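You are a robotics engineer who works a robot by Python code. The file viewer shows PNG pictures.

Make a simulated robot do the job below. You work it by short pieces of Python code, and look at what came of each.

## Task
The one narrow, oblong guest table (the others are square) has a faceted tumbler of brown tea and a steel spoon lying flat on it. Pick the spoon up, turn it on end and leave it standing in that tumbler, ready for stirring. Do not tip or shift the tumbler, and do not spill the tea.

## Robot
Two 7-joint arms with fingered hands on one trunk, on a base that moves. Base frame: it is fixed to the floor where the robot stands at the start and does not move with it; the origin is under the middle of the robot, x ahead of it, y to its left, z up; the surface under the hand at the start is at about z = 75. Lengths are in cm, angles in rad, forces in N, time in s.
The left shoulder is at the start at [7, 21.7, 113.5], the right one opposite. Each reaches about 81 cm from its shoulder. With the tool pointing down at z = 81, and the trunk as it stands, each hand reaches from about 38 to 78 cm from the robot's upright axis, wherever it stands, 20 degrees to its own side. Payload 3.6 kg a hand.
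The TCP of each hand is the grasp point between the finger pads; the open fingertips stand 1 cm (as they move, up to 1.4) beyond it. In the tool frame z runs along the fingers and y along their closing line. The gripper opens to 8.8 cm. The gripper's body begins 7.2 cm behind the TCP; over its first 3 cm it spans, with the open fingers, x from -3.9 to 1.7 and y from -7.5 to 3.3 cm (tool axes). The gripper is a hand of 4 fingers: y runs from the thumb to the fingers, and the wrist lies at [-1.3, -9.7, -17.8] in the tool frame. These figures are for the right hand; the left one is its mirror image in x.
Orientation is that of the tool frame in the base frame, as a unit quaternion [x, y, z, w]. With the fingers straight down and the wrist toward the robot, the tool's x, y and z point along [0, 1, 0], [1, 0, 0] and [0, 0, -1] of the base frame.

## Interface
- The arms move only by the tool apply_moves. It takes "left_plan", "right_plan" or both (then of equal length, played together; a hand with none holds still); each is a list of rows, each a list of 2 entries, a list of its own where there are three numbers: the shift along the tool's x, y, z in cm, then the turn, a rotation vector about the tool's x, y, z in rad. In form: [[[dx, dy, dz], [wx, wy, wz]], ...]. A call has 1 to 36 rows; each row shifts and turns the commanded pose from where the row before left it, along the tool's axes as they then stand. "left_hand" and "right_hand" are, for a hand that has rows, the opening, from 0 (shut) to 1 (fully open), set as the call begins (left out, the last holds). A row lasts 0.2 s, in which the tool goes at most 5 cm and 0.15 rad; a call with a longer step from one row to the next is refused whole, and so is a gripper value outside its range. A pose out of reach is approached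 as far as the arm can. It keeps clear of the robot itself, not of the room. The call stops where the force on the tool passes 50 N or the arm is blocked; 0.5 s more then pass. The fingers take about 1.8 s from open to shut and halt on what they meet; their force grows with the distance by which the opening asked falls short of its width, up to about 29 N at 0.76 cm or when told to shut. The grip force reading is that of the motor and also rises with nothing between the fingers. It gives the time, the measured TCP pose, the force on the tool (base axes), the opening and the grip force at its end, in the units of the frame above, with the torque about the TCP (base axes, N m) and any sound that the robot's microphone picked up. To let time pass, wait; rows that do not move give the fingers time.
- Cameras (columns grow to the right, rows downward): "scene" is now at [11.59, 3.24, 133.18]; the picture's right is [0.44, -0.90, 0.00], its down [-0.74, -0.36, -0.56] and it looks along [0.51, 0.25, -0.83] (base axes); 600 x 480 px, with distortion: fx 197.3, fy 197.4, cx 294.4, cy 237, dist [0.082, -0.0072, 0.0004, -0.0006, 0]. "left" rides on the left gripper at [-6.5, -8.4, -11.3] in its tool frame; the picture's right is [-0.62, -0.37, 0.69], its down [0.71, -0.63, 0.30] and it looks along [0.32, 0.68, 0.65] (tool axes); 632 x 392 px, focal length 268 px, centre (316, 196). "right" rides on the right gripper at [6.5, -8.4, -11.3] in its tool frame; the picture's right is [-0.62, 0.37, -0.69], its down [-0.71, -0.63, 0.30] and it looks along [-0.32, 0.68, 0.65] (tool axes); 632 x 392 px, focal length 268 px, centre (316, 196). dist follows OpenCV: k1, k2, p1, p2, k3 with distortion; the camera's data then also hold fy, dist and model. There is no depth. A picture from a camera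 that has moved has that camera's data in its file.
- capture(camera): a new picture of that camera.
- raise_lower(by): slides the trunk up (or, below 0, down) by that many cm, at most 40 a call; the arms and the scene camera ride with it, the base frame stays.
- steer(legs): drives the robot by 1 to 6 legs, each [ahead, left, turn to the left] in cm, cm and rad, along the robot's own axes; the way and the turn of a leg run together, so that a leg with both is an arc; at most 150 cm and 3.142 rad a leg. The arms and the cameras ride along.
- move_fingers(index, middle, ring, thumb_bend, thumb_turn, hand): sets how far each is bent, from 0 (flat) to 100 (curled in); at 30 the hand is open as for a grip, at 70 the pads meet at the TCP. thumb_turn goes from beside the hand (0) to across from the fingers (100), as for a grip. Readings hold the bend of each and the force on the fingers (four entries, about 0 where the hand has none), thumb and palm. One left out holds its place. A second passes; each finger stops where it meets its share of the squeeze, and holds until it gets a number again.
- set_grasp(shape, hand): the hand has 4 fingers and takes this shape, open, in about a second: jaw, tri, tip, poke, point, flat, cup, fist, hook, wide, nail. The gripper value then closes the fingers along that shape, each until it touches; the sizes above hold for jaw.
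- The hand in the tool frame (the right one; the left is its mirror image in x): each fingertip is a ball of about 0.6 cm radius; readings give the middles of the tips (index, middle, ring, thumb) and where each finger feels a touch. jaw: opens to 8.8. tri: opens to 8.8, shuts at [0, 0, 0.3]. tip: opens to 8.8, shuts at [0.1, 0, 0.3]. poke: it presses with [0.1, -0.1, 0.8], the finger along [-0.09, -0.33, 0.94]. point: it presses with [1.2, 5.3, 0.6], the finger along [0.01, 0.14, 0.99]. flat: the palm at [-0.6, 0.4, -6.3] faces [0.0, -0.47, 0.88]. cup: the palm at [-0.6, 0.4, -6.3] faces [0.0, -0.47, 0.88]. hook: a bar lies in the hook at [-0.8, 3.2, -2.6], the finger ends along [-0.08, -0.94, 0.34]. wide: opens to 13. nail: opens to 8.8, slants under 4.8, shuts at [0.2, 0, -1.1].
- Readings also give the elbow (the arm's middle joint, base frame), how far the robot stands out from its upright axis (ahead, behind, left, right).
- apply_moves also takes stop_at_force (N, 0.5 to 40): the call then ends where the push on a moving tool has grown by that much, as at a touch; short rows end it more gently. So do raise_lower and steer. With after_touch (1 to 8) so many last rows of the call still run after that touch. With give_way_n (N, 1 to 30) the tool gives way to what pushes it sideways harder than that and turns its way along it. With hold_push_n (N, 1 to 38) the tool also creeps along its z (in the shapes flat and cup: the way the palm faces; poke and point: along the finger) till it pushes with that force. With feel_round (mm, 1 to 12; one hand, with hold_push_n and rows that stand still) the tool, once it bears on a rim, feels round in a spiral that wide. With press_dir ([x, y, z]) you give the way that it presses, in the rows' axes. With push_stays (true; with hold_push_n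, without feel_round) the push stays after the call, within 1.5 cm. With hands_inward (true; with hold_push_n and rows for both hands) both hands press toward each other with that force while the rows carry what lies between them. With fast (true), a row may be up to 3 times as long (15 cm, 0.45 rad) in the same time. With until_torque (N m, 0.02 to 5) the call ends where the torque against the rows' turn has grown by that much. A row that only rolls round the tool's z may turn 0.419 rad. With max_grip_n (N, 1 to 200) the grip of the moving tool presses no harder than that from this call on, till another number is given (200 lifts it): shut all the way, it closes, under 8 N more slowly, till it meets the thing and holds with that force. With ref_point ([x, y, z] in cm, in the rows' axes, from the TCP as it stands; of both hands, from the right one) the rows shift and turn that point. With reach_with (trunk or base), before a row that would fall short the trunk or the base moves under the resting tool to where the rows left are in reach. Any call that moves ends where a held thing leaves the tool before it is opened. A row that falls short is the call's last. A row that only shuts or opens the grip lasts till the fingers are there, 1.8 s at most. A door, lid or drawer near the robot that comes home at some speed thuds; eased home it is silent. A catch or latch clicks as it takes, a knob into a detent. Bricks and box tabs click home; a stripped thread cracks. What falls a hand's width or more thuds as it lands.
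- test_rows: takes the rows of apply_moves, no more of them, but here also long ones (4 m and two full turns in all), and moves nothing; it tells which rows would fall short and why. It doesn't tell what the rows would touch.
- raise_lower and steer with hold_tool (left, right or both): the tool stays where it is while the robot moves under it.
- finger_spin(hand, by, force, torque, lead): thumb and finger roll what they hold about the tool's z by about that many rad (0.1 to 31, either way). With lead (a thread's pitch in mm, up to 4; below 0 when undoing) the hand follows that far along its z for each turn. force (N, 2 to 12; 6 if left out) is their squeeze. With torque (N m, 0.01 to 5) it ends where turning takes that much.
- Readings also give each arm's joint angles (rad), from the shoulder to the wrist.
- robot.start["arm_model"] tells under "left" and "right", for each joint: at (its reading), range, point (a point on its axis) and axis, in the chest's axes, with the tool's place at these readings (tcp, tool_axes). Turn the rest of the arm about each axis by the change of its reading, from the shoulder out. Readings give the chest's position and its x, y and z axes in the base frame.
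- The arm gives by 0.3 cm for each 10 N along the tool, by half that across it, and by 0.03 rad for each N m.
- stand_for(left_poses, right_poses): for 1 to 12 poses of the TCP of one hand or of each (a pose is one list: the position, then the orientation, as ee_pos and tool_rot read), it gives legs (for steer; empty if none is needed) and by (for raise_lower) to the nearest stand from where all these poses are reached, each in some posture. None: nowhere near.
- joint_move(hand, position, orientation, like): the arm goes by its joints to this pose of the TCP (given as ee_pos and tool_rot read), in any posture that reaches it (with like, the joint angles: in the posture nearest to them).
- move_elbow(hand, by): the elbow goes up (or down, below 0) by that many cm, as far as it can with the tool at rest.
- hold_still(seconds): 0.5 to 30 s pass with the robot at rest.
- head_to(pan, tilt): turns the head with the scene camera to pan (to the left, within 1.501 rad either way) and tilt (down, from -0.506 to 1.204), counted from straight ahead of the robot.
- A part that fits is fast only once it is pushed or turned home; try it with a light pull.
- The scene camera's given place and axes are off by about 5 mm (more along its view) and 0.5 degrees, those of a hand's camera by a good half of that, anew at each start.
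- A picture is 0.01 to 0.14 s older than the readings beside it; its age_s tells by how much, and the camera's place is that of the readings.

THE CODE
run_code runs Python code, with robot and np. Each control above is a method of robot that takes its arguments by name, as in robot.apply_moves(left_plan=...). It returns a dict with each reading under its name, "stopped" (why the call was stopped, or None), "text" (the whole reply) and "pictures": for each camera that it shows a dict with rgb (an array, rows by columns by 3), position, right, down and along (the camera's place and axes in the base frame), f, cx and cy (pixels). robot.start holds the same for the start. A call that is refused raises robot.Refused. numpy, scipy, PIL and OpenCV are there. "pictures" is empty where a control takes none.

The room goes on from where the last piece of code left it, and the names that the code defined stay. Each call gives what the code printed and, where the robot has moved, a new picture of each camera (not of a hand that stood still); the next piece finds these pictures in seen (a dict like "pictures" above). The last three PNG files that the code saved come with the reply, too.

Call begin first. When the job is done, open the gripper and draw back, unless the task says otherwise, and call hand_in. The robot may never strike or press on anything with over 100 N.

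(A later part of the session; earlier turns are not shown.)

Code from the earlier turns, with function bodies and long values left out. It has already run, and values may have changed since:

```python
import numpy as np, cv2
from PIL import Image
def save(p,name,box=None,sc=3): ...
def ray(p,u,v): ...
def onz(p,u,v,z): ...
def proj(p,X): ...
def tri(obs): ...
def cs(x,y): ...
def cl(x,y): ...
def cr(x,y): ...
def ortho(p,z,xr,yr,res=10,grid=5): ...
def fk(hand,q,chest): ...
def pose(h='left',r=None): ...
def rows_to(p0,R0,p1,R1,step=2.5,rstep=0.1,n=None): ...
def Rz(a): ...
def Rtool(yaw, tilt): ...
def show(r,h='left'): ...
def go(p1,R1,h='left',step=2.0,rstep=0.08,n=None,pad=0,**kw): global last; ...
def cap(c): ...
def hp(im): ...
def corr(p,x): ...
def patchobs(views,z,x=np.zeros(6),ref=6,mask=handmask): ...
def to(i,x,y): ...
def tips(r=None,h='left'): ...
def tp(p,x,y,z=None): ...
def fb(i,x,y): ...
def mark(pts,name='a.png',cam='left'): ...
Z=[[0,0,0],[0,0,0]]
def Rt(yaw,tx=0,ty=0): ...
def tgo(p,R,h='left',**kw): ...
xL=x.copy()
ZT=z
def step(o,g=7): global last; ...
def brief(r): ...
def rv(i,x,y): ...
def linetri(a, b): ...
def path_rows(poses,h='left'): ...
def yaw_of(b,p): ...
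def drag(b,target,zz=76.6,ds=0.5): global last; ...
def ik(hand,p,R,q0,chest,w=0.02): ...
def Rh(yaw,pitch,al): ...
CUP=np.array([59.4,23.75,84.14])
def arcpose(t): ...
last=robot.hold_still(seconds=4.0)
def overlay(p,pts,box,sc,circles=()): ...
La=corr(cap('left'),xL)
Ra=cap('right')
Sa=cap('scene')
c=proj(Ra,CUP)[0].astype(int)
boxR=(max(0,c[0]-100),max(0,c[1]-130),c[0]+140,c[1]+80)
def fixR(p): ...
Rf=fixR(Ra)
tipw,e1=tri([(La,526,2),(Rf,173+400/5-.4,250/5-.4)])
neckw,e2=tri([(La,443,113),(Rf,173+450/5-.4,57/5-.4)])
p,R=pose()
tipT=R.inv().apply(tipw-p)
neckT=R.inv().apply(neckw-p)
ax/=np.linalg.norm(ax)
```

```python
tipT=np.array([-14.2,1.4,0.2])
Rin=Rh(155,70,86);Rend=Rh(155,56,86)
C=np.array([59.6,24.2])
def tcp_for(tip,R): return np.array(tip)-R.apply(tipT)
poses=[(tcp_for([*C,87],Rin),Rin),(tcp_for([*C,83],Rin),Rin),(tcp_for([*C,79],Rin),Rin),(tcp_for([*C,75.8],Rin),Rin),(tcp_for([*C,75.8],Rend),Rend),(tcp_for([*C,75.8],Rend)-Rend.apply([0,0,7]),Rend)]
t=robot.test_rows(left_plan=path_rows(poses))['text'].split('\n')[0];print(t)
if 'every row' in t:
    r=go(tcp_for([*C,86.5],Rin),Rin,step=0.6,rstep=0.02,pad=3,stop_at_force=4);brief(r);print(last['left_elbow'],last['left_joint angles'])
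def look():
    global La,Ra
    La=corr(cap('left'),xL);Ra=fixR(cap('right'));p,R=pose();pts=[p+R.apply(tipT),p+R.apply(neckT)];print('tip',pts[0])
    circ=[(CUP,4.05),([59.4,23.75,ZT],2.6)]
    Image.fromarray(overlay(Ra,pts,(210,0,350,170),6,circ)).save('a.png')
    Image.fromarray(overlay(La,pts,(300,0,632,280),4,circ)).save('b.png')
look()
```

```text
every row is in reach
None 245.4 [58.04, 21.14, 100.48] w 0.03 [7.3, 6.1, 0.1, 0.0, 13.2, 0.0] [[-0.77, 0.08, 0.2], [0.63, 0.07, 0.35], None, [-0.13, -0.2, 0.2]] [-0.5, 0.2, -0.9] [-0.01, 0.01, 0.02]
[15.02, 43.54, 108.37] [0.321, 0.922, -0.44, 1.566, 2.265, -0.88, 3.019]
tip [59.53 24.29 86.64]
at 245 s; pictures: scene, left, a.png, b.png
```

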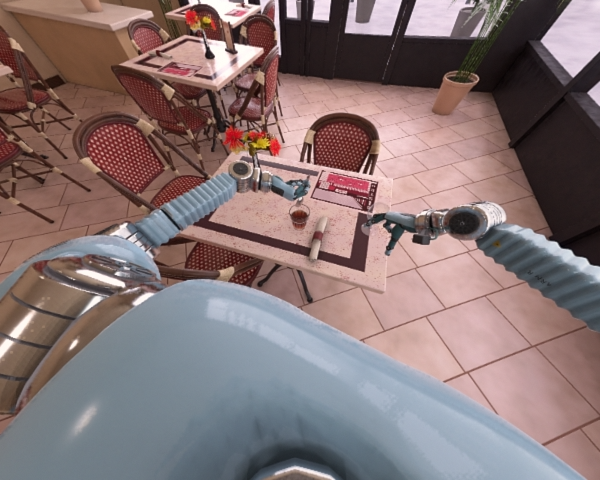

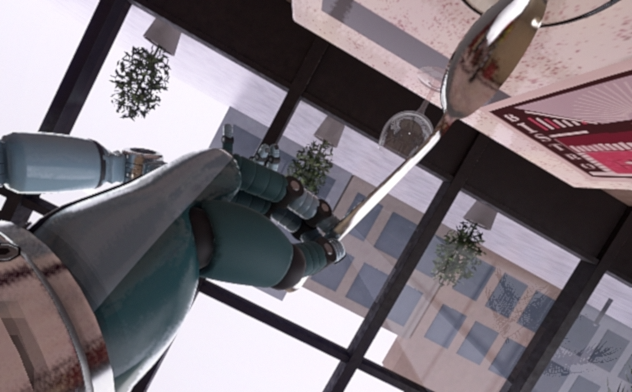

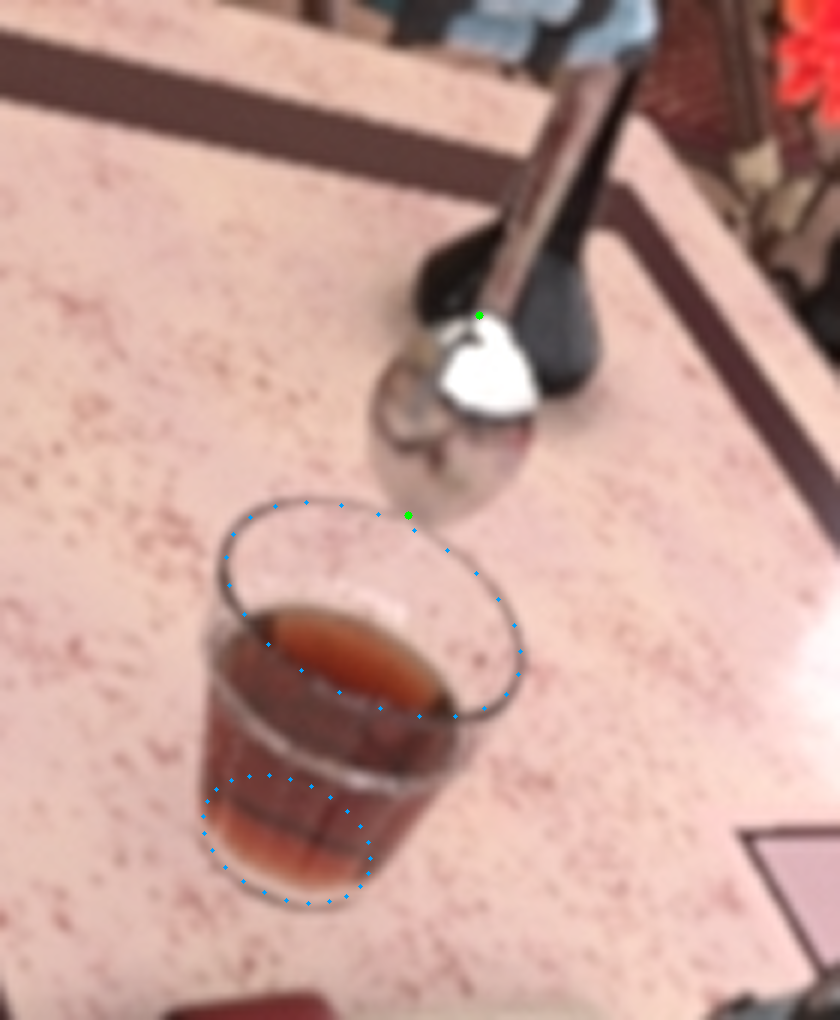

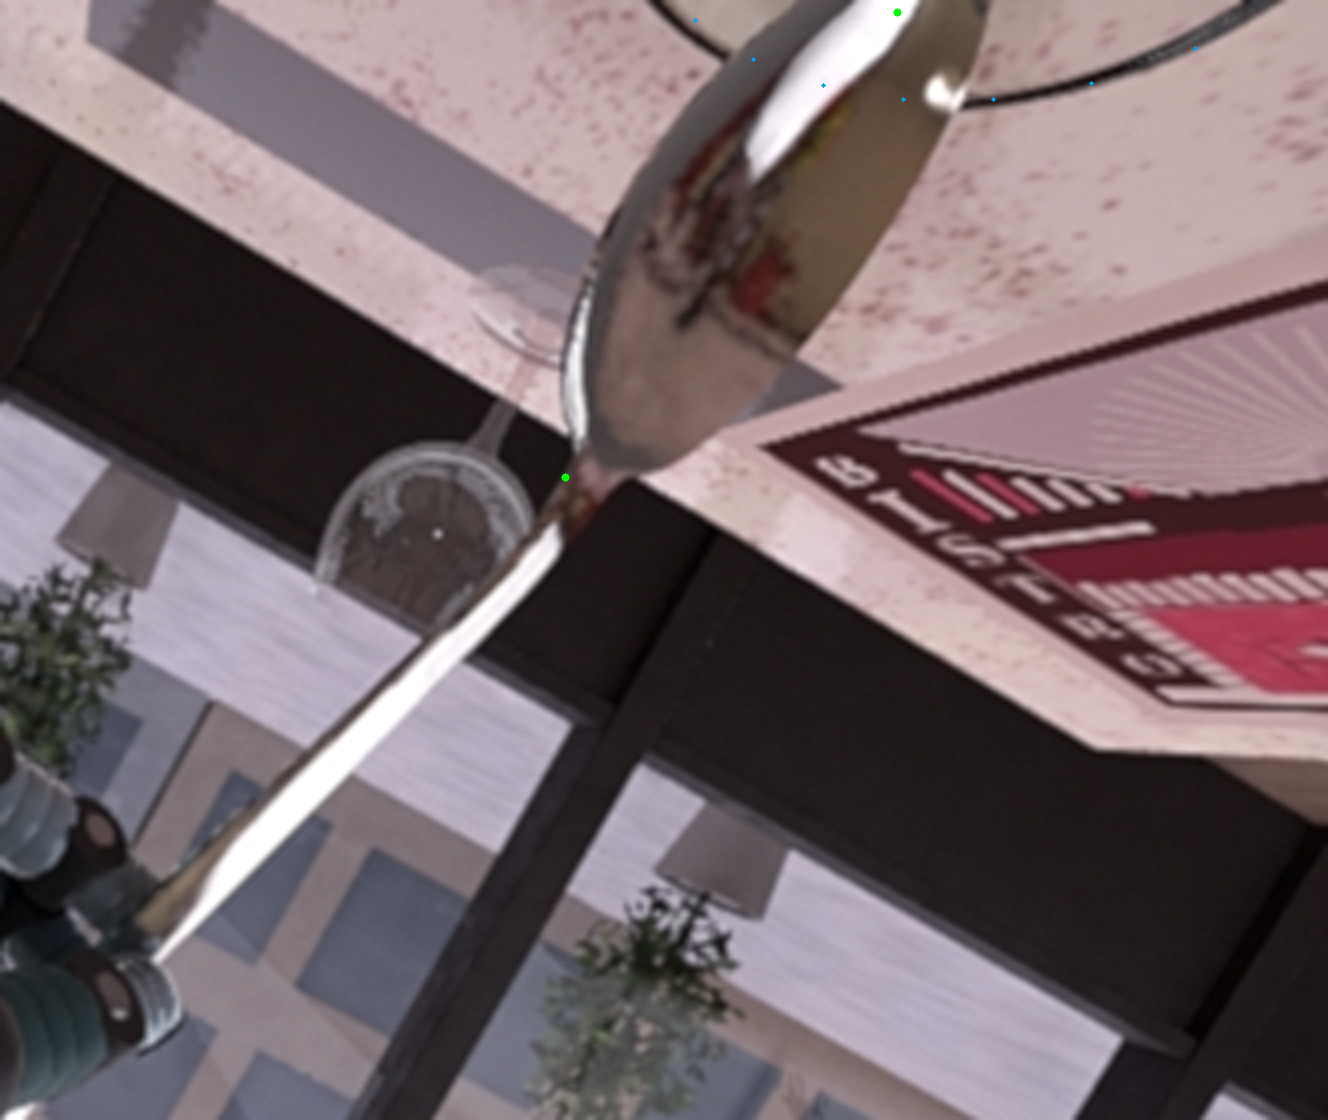

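```python
p,R=pose()
neckw,e2=tri([(La,450,116.5),(Ra,210+487/6-.4,316/6-.4)]);tipw,e1=tri([(La,539,-1),(Ra,210+415/6-.4,530/6-.4)])
print(neckw,e2,R.inv().apply(neckw-p),tipw,e1,R.inv().apply(tipw-p))
tipT=R.inv().apply(tipw-p);neckT=R.inv().apply(neckw-p)
tipT=np.array([0,0,.25])+(tipT-[0,0,.25])/np.linalg.norm(tipT-[0,0,.25])*14.35;print(tipT)
r=go(tcp_for([*C,82.5],Rin),Rin,step=0.4,rstep=0.02,pad=1,stop_at_force=3);brief(r)
if not r['stopped']:
    r=go(tcp_for([*C,78.2],Rin),Rin,step=0.3,rstep=0.02,pad=2,stop_at_force=2.5);brief(r)
look()
```

```text
[59.38 24.04 92.26] [0.09 0.09] [-8.82 -0.22  0.02] [59.95 24.4  86.2 ] [0.05 0.05] [-14.71   1.27   0.53]
[-14.29   1.23   0.53]
None 248.2 [57.52, 20.9, 96.27] w 0.03 [7.3, 6.3, 0.0, 0.1, 13.3, 0.0] [[-0.68, 0.07, 0.2], [0.63, 0.11, 0.27], None, [-0.18, -0.18, 0.15]] [-0.6, -0.4, -0.2] [-0.02, 0.0, 0.03]
None 251.7 [57.77, 21.13, 92.0] w 0.03 [7.5, 5.9, 0.0, 0.0, 13.2, 0.0] [[-0.81, 0.09, 0.22], [0.8, 0.16, 0.31], None, [-0.06, -0.15, 0.23]] [-0.4, -0.2, -0.6] [-0.01, 0.02, 0.01]
tip [59.8  24.31 78.15]
at 252 s; pictures: scene, left, a.png, b.png
```

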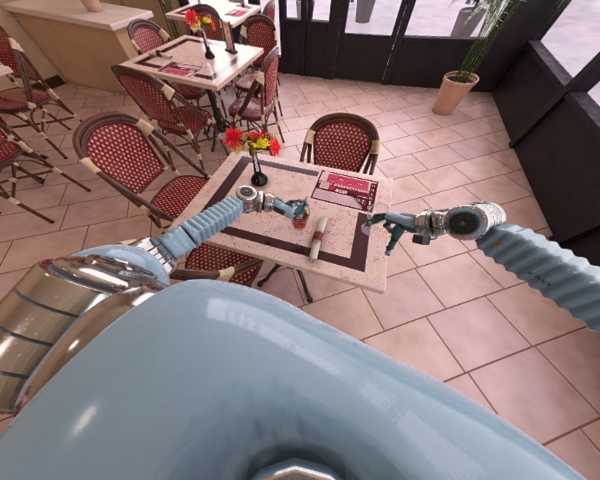

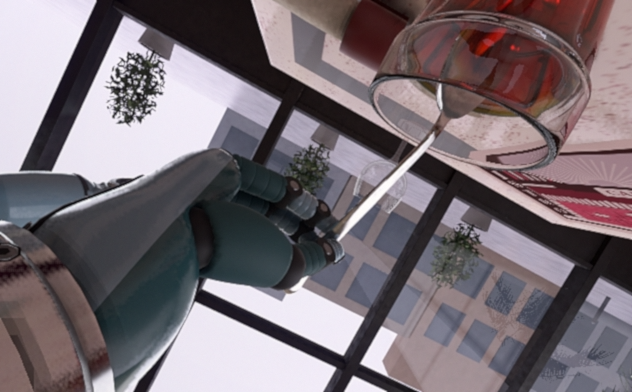

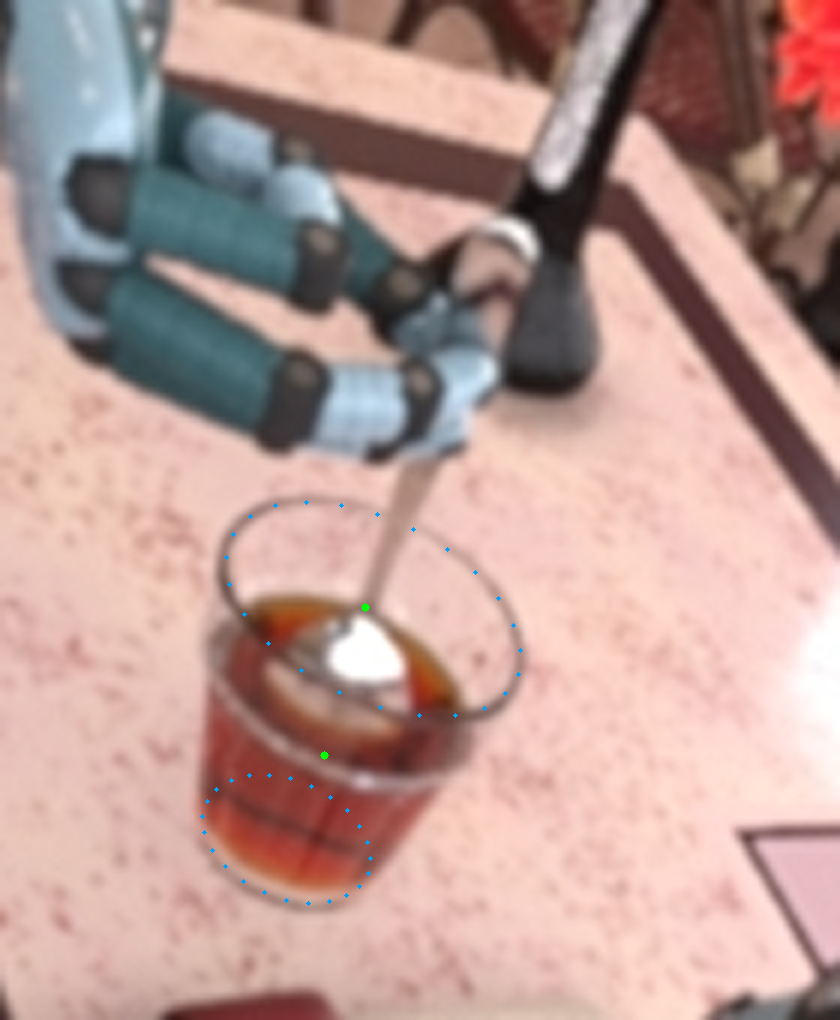

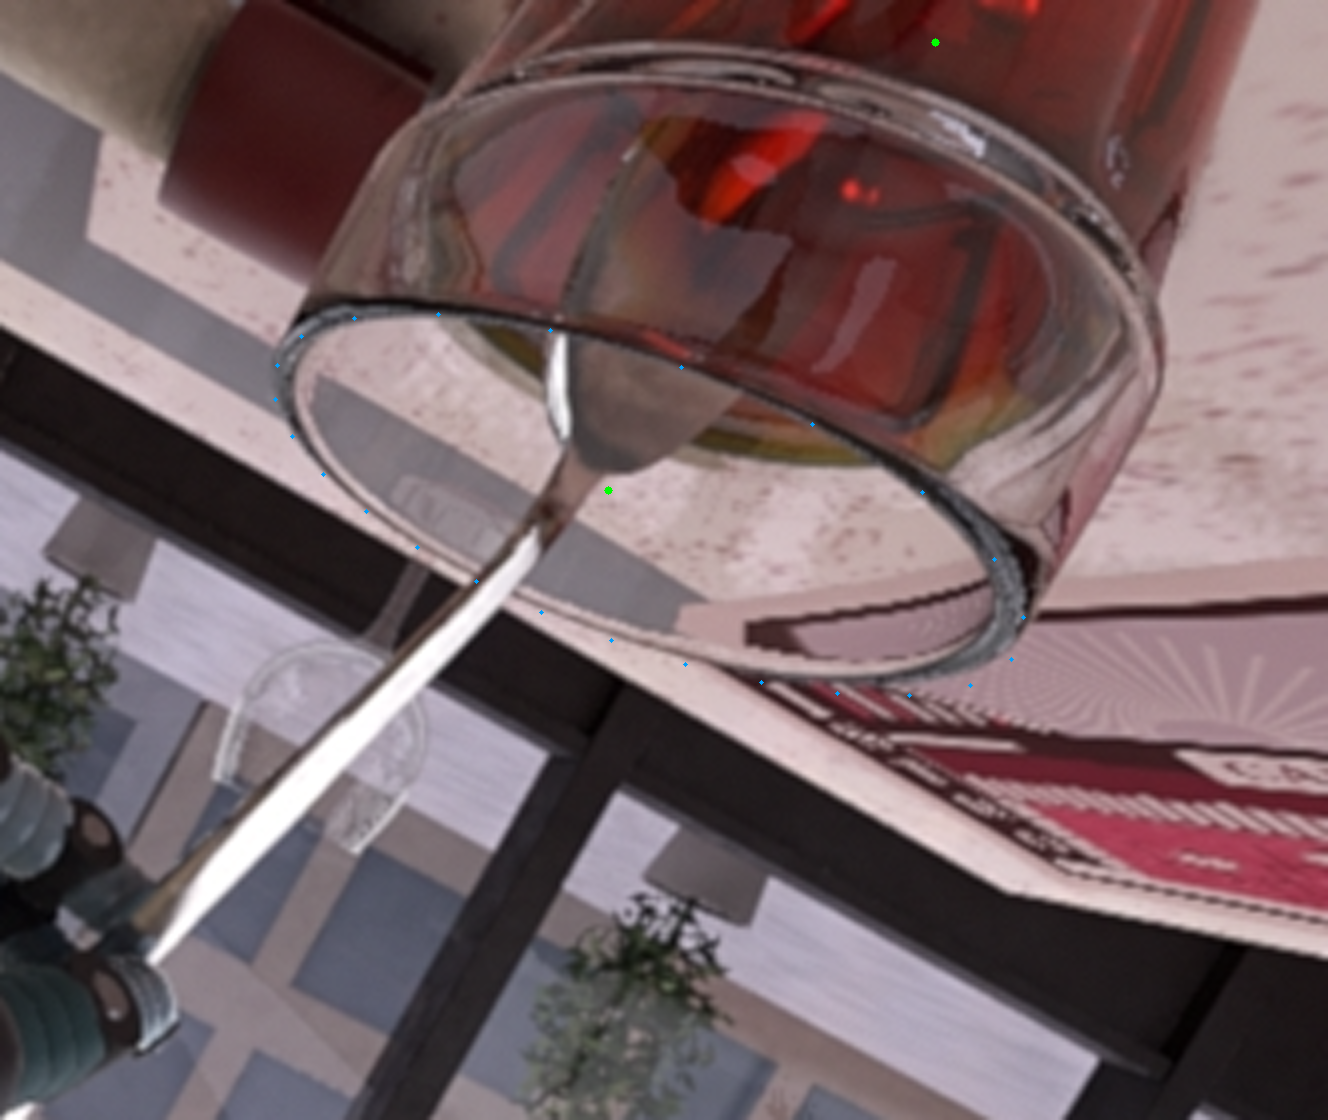

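```python
C=np.array([59.55,24.2])
r=go(tcp_for([*C,76.8],Rin),Rin,step=0.15,rstep=0.02,pad=3,stop_at_force=1.8);brief(r)
for i in range(5):
    p,R=pose();tz=(p+R.apply(tipT))[2];print('tip z',tz)
    if r['stopped'] or r['left_force'][2]>0.7 or tz<75.7: break
    last=r=robot.apply_moves(left_plan=[[R.inv().apply([0,0,-0.1]).tolist(),[0,0,0]]]*3+[Z]*4,stop_at_force=1.8);brief(r)
look()
```

```text
None 254.5 [57.61, 20.97, 90.7] w 0.03 [7.2, 6.0, 0.0, 0.0, 13.0, 0.0] [[-0.86, 0.06, 0.28], [0.79, 0.07, 0.29], None, [0.04, -0.25, 0.28]] [-0.4, 0.3, -0.5] [-0.03, -0.04, 0.0]
tip z 76.81221067802116
None 256.1 [57.57, 20.99, 90.54] w 0.03 [7.5, 6.1, 0.1, 0.0, 13.5, 0.1] [[-0.82, -0.02, 0.29], [0.68, 0.13, 0.27], None, [-0.08, -0.19, 0.25]] [0.5, 0.8, -0.1] [0.0, -0.02, -0.02]
tip z 76.65970657692093
None 257.8 [57.71, 20.92, 90.3] w 0.03 [6.8, 6.7, 0.0, 0.1, 13.5, 0.0] [[-0.66, 0.13, 0.24], [0.65, 0.11, 0.28], None, [0.0, -0.17, 0.37]] [0.6, 0.5, 0.1] [0.01, -0.02, 0.01]
tip z 76.41970657692092
None 259.4 [57.66, 21.06, 89.84] w 0.03 [6.4, 6.9, 0.0, 0.0, 13.2, 0.0] [[-0.67, 0.02, 0.25], [0.77, 0.18, 0.31], None, [0.03, -0.19, 0.3]] [0.6, 0.0, -0.7] [0.02, 0.0, 0.0]
tip z 75.95970657692092
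stopped in row 3 (left hand): the force on the tool changed by as much as was asked; the commanded pose now lies on the row's line, as far along as the tool got 260.5 [57.54, 20.98, 89.8] w 0.03 [6.3, 7.2, 0.0, 0.0, 13.6, 0.1] [[-0.7, 0.04, 0.13], [0.78, 0.22, 0.35], None, [0.04, -0.26, 0.25]] [0.3, 0.2, 0.8] [0.05, 0.03, 0.01]
tip z 75.91970657692092
tip [59.45 24.11 75.92]
at 260 s; pictures: scene, left, a.png, b.png
```

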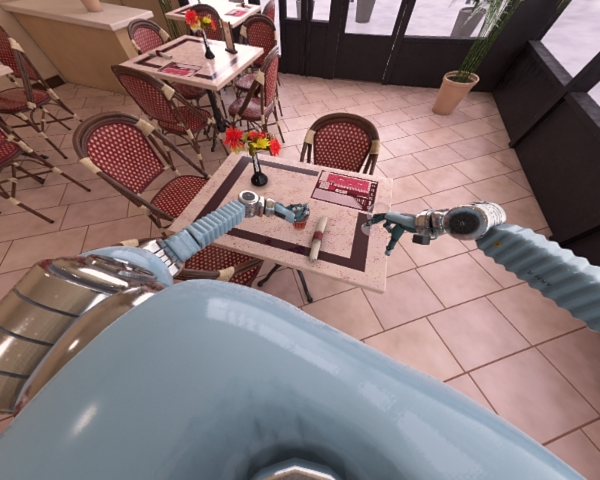

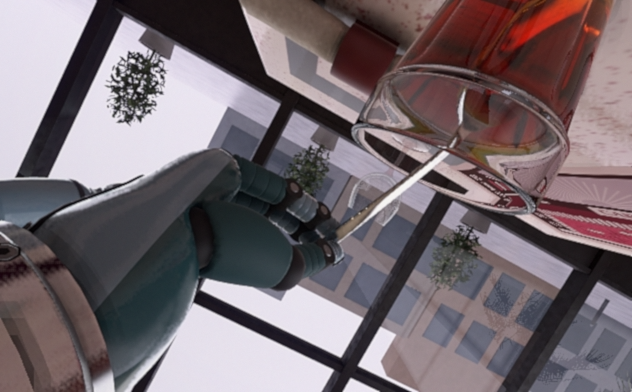

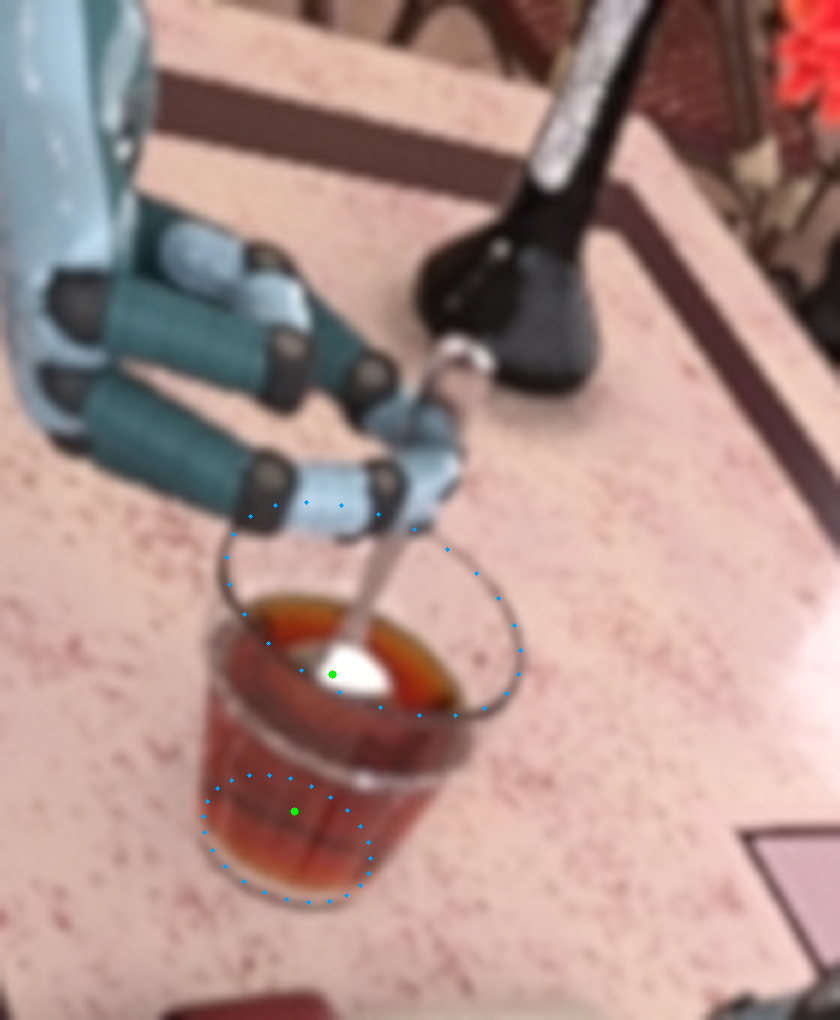

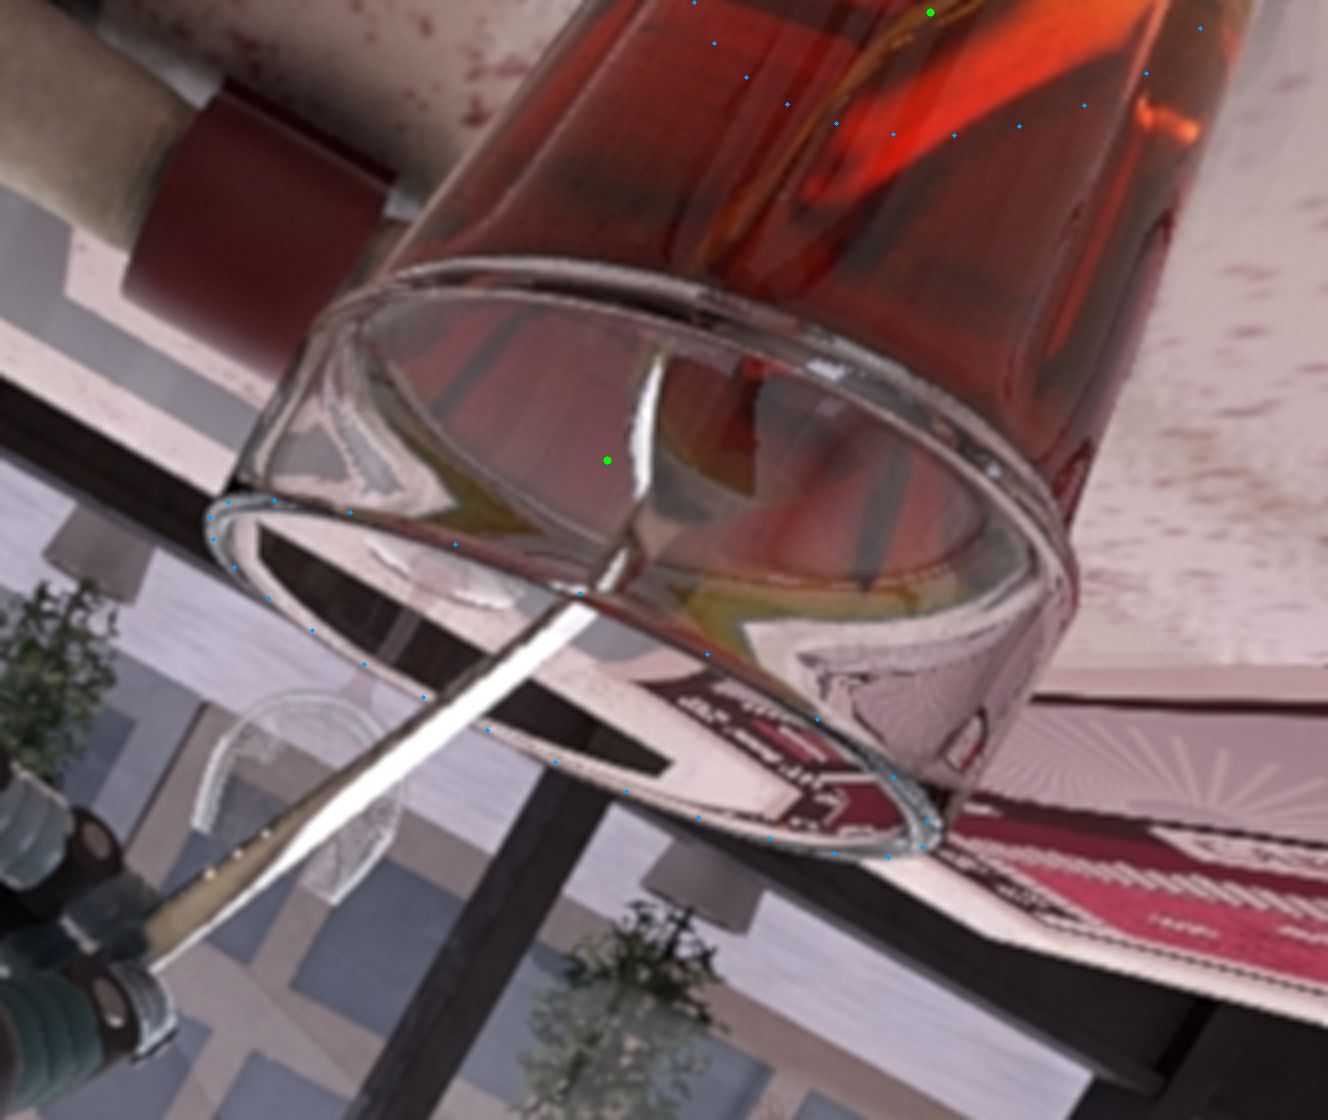

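```python
e=np.array([np.cos(np.radians(-114)),np.sin(np.radians(-114)),0]);lat=np.array([-e[1],e[0],0])
def rz(P): d=np.array(P)-CUP;return np.array([d@e,d@lat,P[2]])
p,R=pose();pin=p+R.apply([0,0,.25])
neckw,e2=tri([(La,300+655/4,520/4),(Ra,210+348/6-.4,645/6-.4)]);print('neck',rz(neckw),e2,'pinch',rz(pin),np.linalg.norm(pin-neckw))
def leanpose(lean,tip_r=-1.6,tip_z=76.42,pitch=None):
    pin=CUP*[1,1,0]+e*(tip_r+14.35*np.sin(np.radians(lean)))+[0,0,tip_z+14.35*np.cos(np.radians(lean))]+lat*(-0.1)
    R=Rh(155,(90-lean-3) if pitch is None else pitch,86)
    return pin-R.apply([0,0,.25]),R
print(leanpose(20)[0],p)
X,Rr=leanpose(37.5)
print(robot.test_rows(left_plan=path_rows([leanpose(a) for a in (25,30,37.5)]+[(X-Rr.apply([0,0,8]),Rr)]))['text'].split('\n')[0])
poses=[leanpose(a,pitch=pt) for a,pt in zip(np.linspace(20.5,31,13)[1:],np.linspace(70,56,13)[1:])]
last=robot.apply_moves(left_plan=path_rows(poses)+[Z]*3,stop_at_force=2.5);brief(last)
p,R=pose();print(rz(p+R.apply([0,0,.25])))
look()
```

```text
neck [-0.7  -0.34 82.1 ] [0.02 0.02] pinch [ 3.31 -0.32 89.79] 8.672154160478813
[57.74 20.89 89.91] [57.54 20.98 89.8 ]
every row is in reach
None 263.6 [56.65, 18.63, 88.84] w 0.03 [7.2, 6.1, 0.1, 0.0, 13.0, 0.0] [[-0.66, 0.0, 0.18], [0.64, 0.06, 0.3], None, [-0.13, -0.16, 0.27]] [-0.2, 0.3, -0.1] [-0.02, 0.0, 0.03]
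[ 5.82 -0.18 88.83]
tip [60.03 24.69 76.27]
at 264 s; pictures: scene, left, a.png, b.png
```

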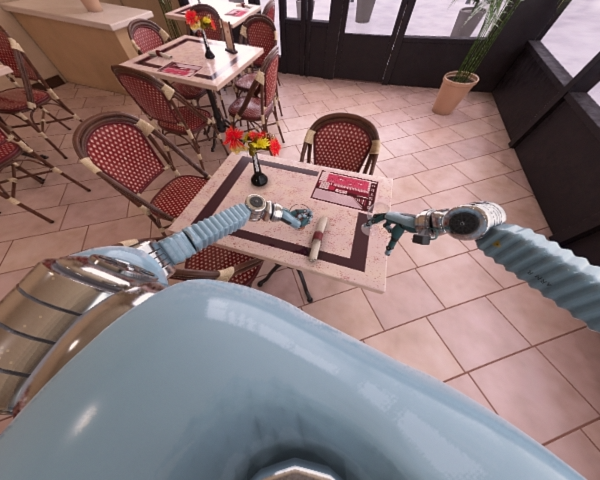

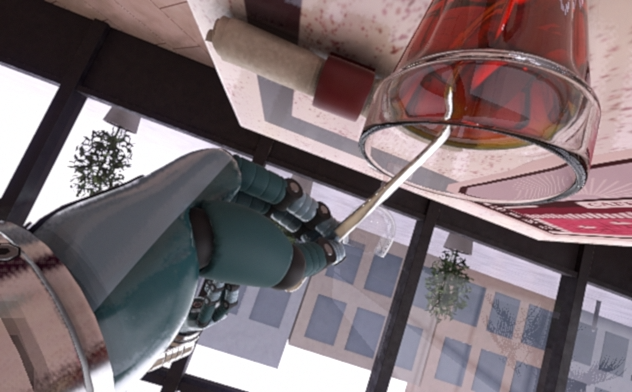

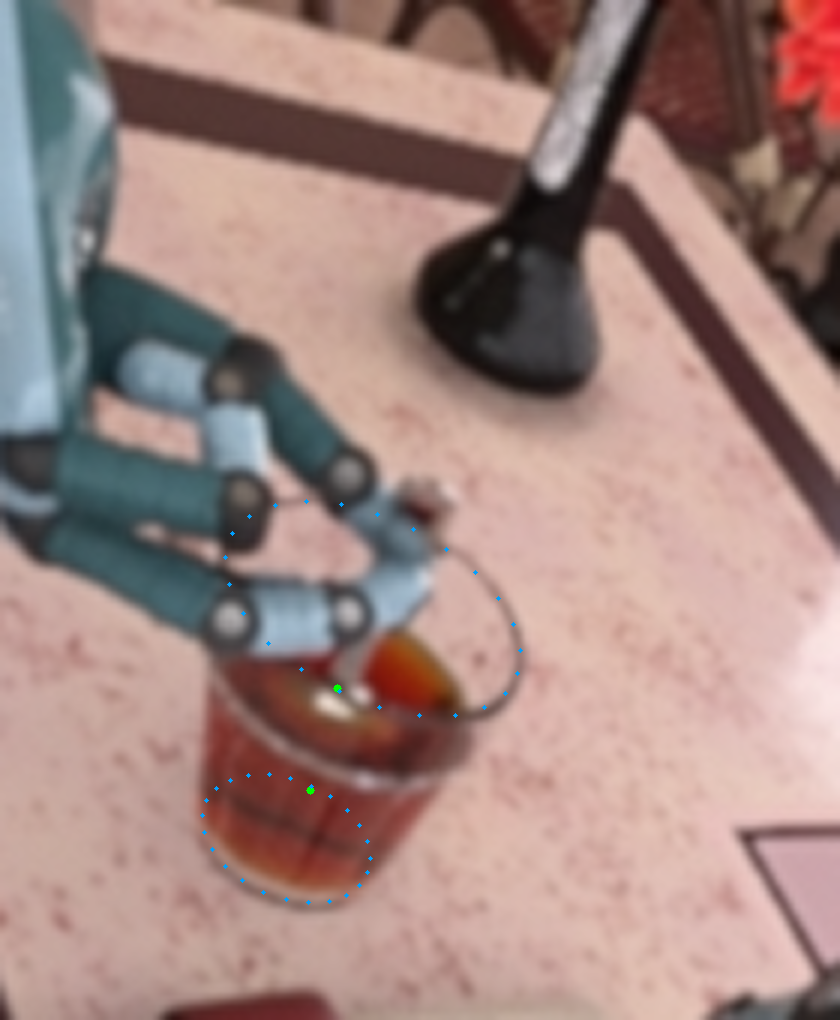

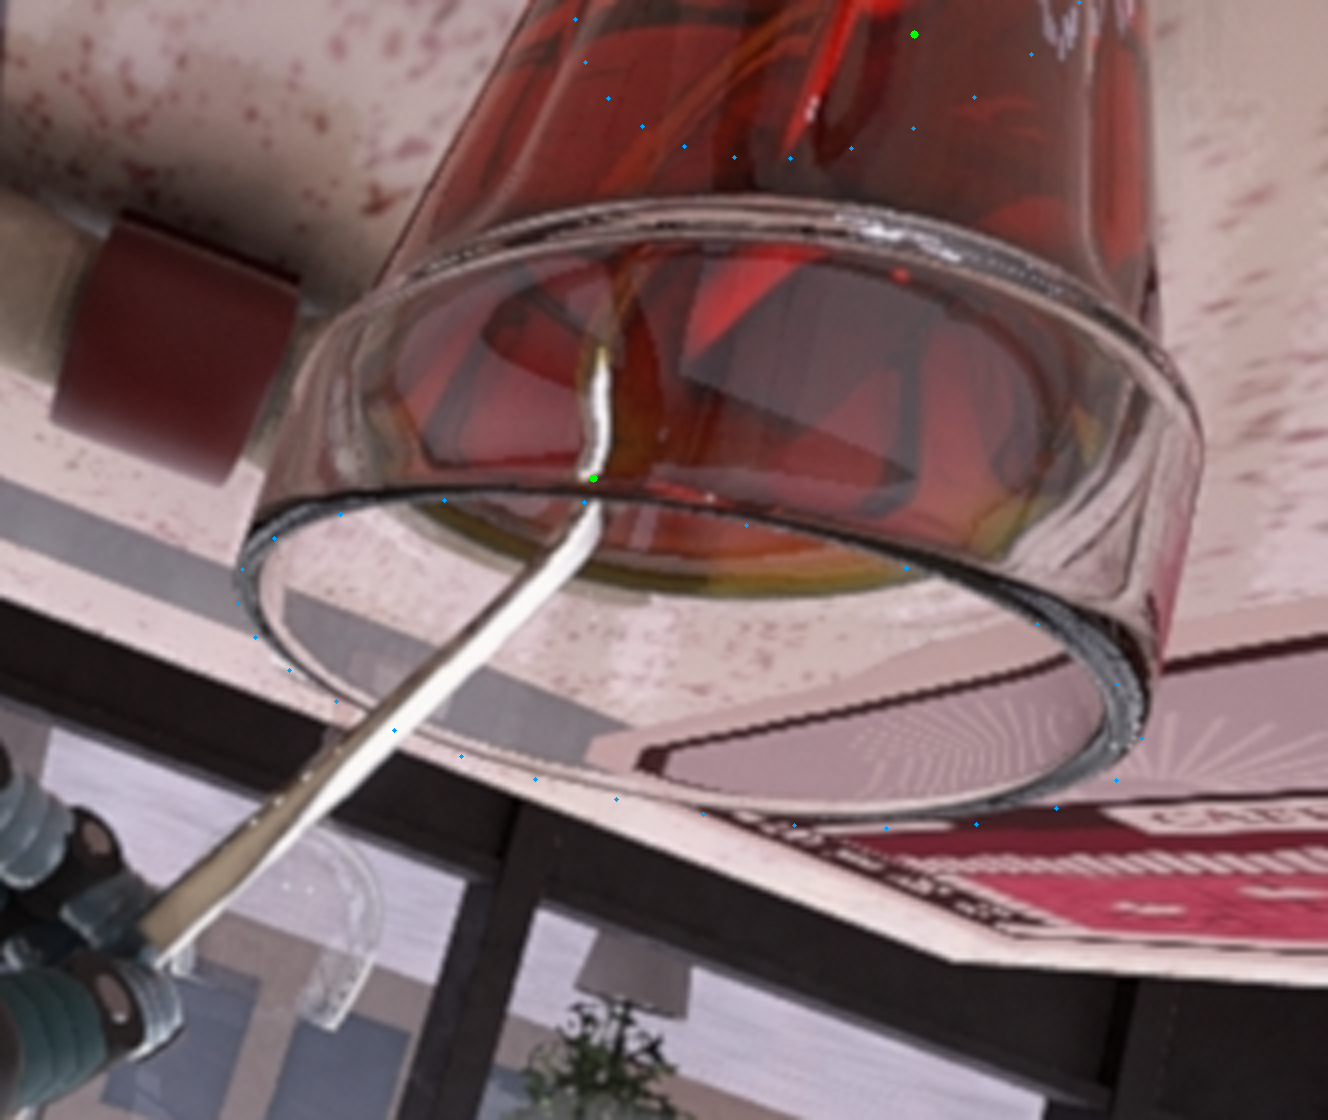

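```python
def onplane(p,u,v,off=-0.2):
    o,d=ray(p,u,v);t=((CUP+lat*off-o)@lat)/(d@lat);return o+t*d
for x_,y_ in ((590,490),(560,565),(440,670),(330,780),(200,905)): print(rz(onplane(La,300+x_/4-.4,y_/4-.4)))
poses=[leanpose(a,pitch=pt) for a,pt in zip(np.linspace(31,36.3,11)[1:],np.linspace(56,50,11)[1:])]
last=robot.apply_moves(left_plan=path_rows(poses)+[Z]*3,stop_at_force=2.0);brief(last)
p,R=pose();print(rz(p+R.apply([0,0,.25])))
look()
```

```text
[ 0.74 -0.2  81.74]
[ 0.83 -0.2  82.67]
[ 1.93 -0.2  83.98]
[ 2.99 -0.2  85.51]
[ 4.42 -0.2  87.45]
None 266.6 [56.36, 17.54, 87.9] w 0.03 [6.2, 7.7, 0.0, 0.0, 13.8, 0.1] [[-0.75, -0.01, 0.22], [0.5, 0.0, 0.4], None, [-0.11, -0.23, 0.21]] [0.1, -0.3, -0.4] [0.02, 0.0, 0.01]
[ 6.93 -0.   87.89]
tip [60.2  24.8  76.12]
at 267 s; pictures: scene, left, a.png, b.png
```

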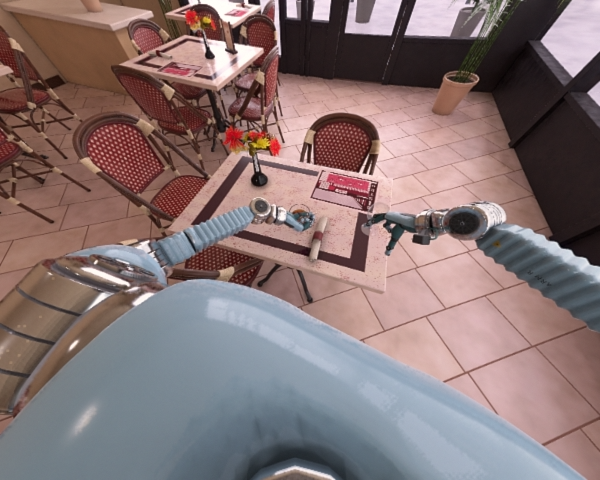

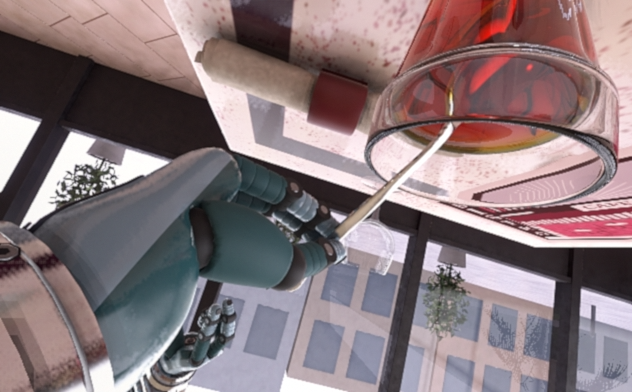

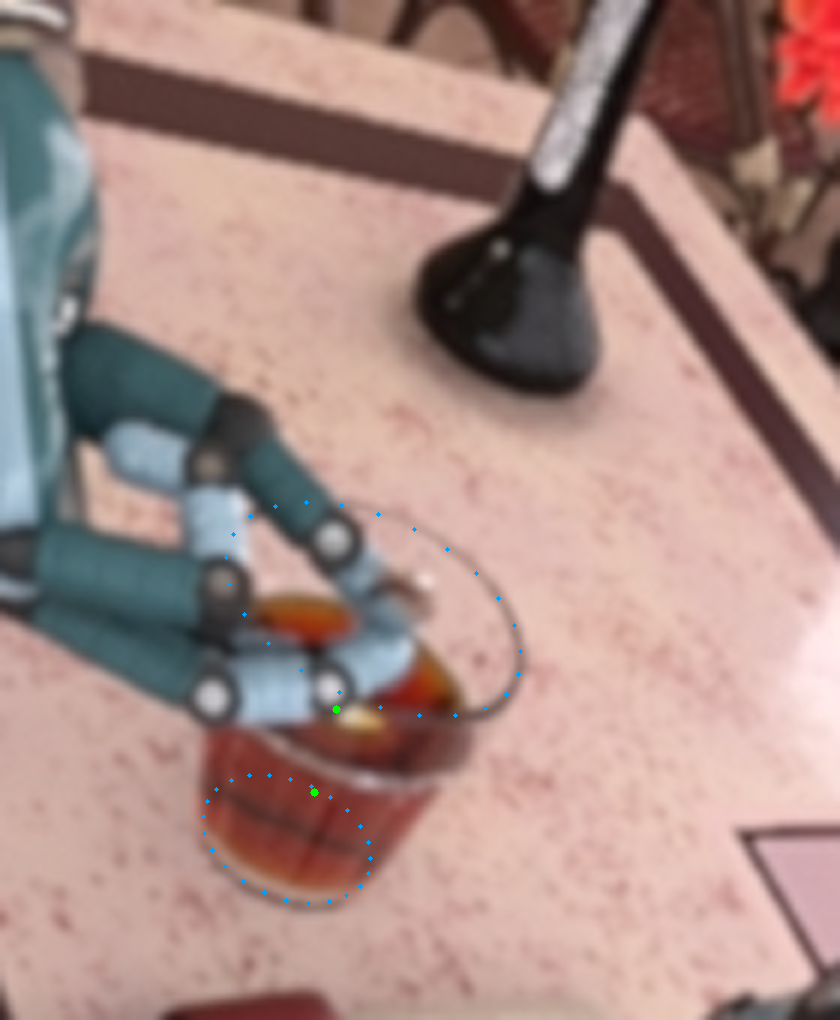

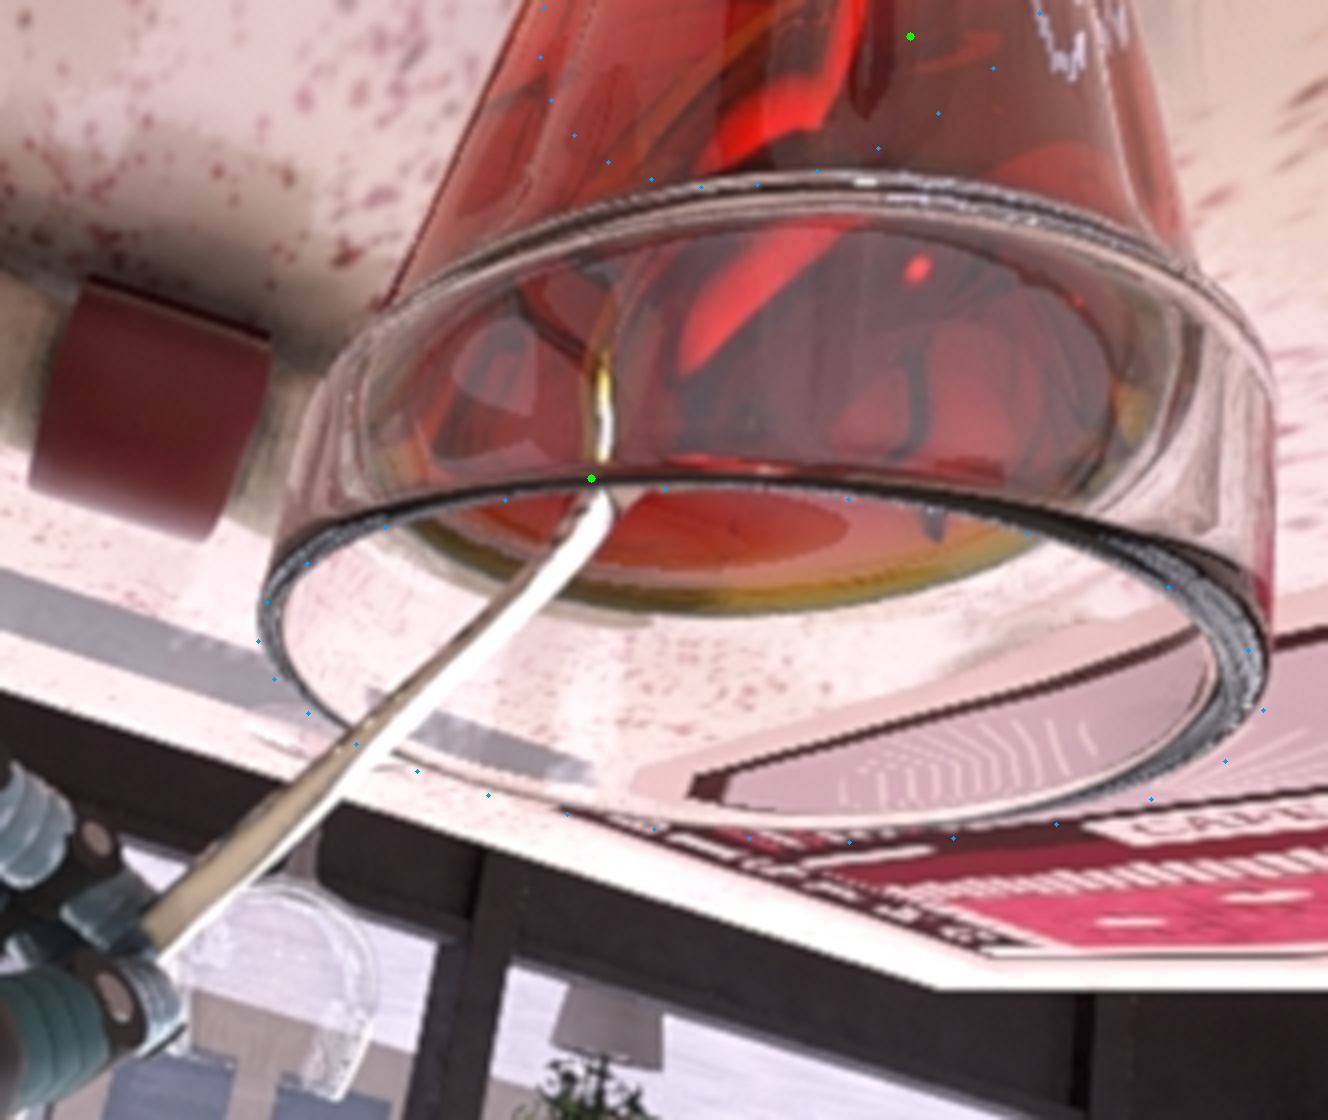

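```python
crops=[]
for o in (0.045,0.085,0.125,0.17,0.22,0.3,0.4):
    last=robot.apply_moves(left_plan=[Z]*3,left_hand=o);brief(last)
    if o in (0.085,0.22,0.4): crops.append(cv2.resize(cap('left')['rgb'][20:330,260:632],None,fx=1.7,fy=1.7,interpolation=cv2.INTER_CUBIC))
last=robot.hold_still(seconds=2.0);brief(last)
look()
Image.fromarray(np.hstack(crops)).save('c.png')
```

```text
None 267.8 [56.36, 17.55, 87.86] w 0.3 [0.1, 0.1, 0.0, 0.0, 0.0, 0.0] None [-0.1, 0.2, 0.4] [-0.01, -0.01, 0.01]
None 268.8 [56.36, 17.55, 87.87] w 0.53 [0.1, 0.1, 0.0, 0.0, 0.0, 0.0] None [-0.3, 0.2, 0.1] [0.0, 0.01, 0.03]
None 269.8 [56.36, 17.55, 87.87] w 1.15 [0.0, 0.1, 0.0, 0.0, 0.0, 0.1] None [0.9, -0.4, 0.6] [0.02, 0.0, 0.02]
None 270.6 [56.36, 17.55, 87.87] w 1.52 [0.1, 0.0, 0.1, 0.0, 0.0, 0.0] None [-0.8, -0.2, 0.0] [0.0, 0.0, 0.04]
None 271.6 [56.36, 17.55, 87.87] w 1.94 [0.0, 0.0, 0.0, 0.0, 0.0, 0.1] None [0.4, 0.1, -1.2] [0.0, 0.04, -0.01]
None 272.6 [56.36, 17.55, 87.87] w 2.57 [0.1, 0.1, 0.0, 0.1, 0.1, 0.1] None [-0.2, 0.1, -0.1] [-0.01, -0.01, 0.0]
None 273.8 [56.36, 17.55, 87.87] w 3.42 [0.0, 0.0, 0.0, 0.0, 0.1, 0.0] None [-0.2, -0.1, 0.3] [0.01, -0.02, -0.02]
None 275.8 [56.36, 17.55, 87.87] w 3.42 [0.0, 0.0, 0.0, 0.1, 0.0, 0.0] None [-0.4, 0.1, -0.9] [0.0, 0.0, 0.0]
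tip [60.21 24.84 76.11]
at 276 s; pictures: scene, left, a.png, b.png, c.png
```

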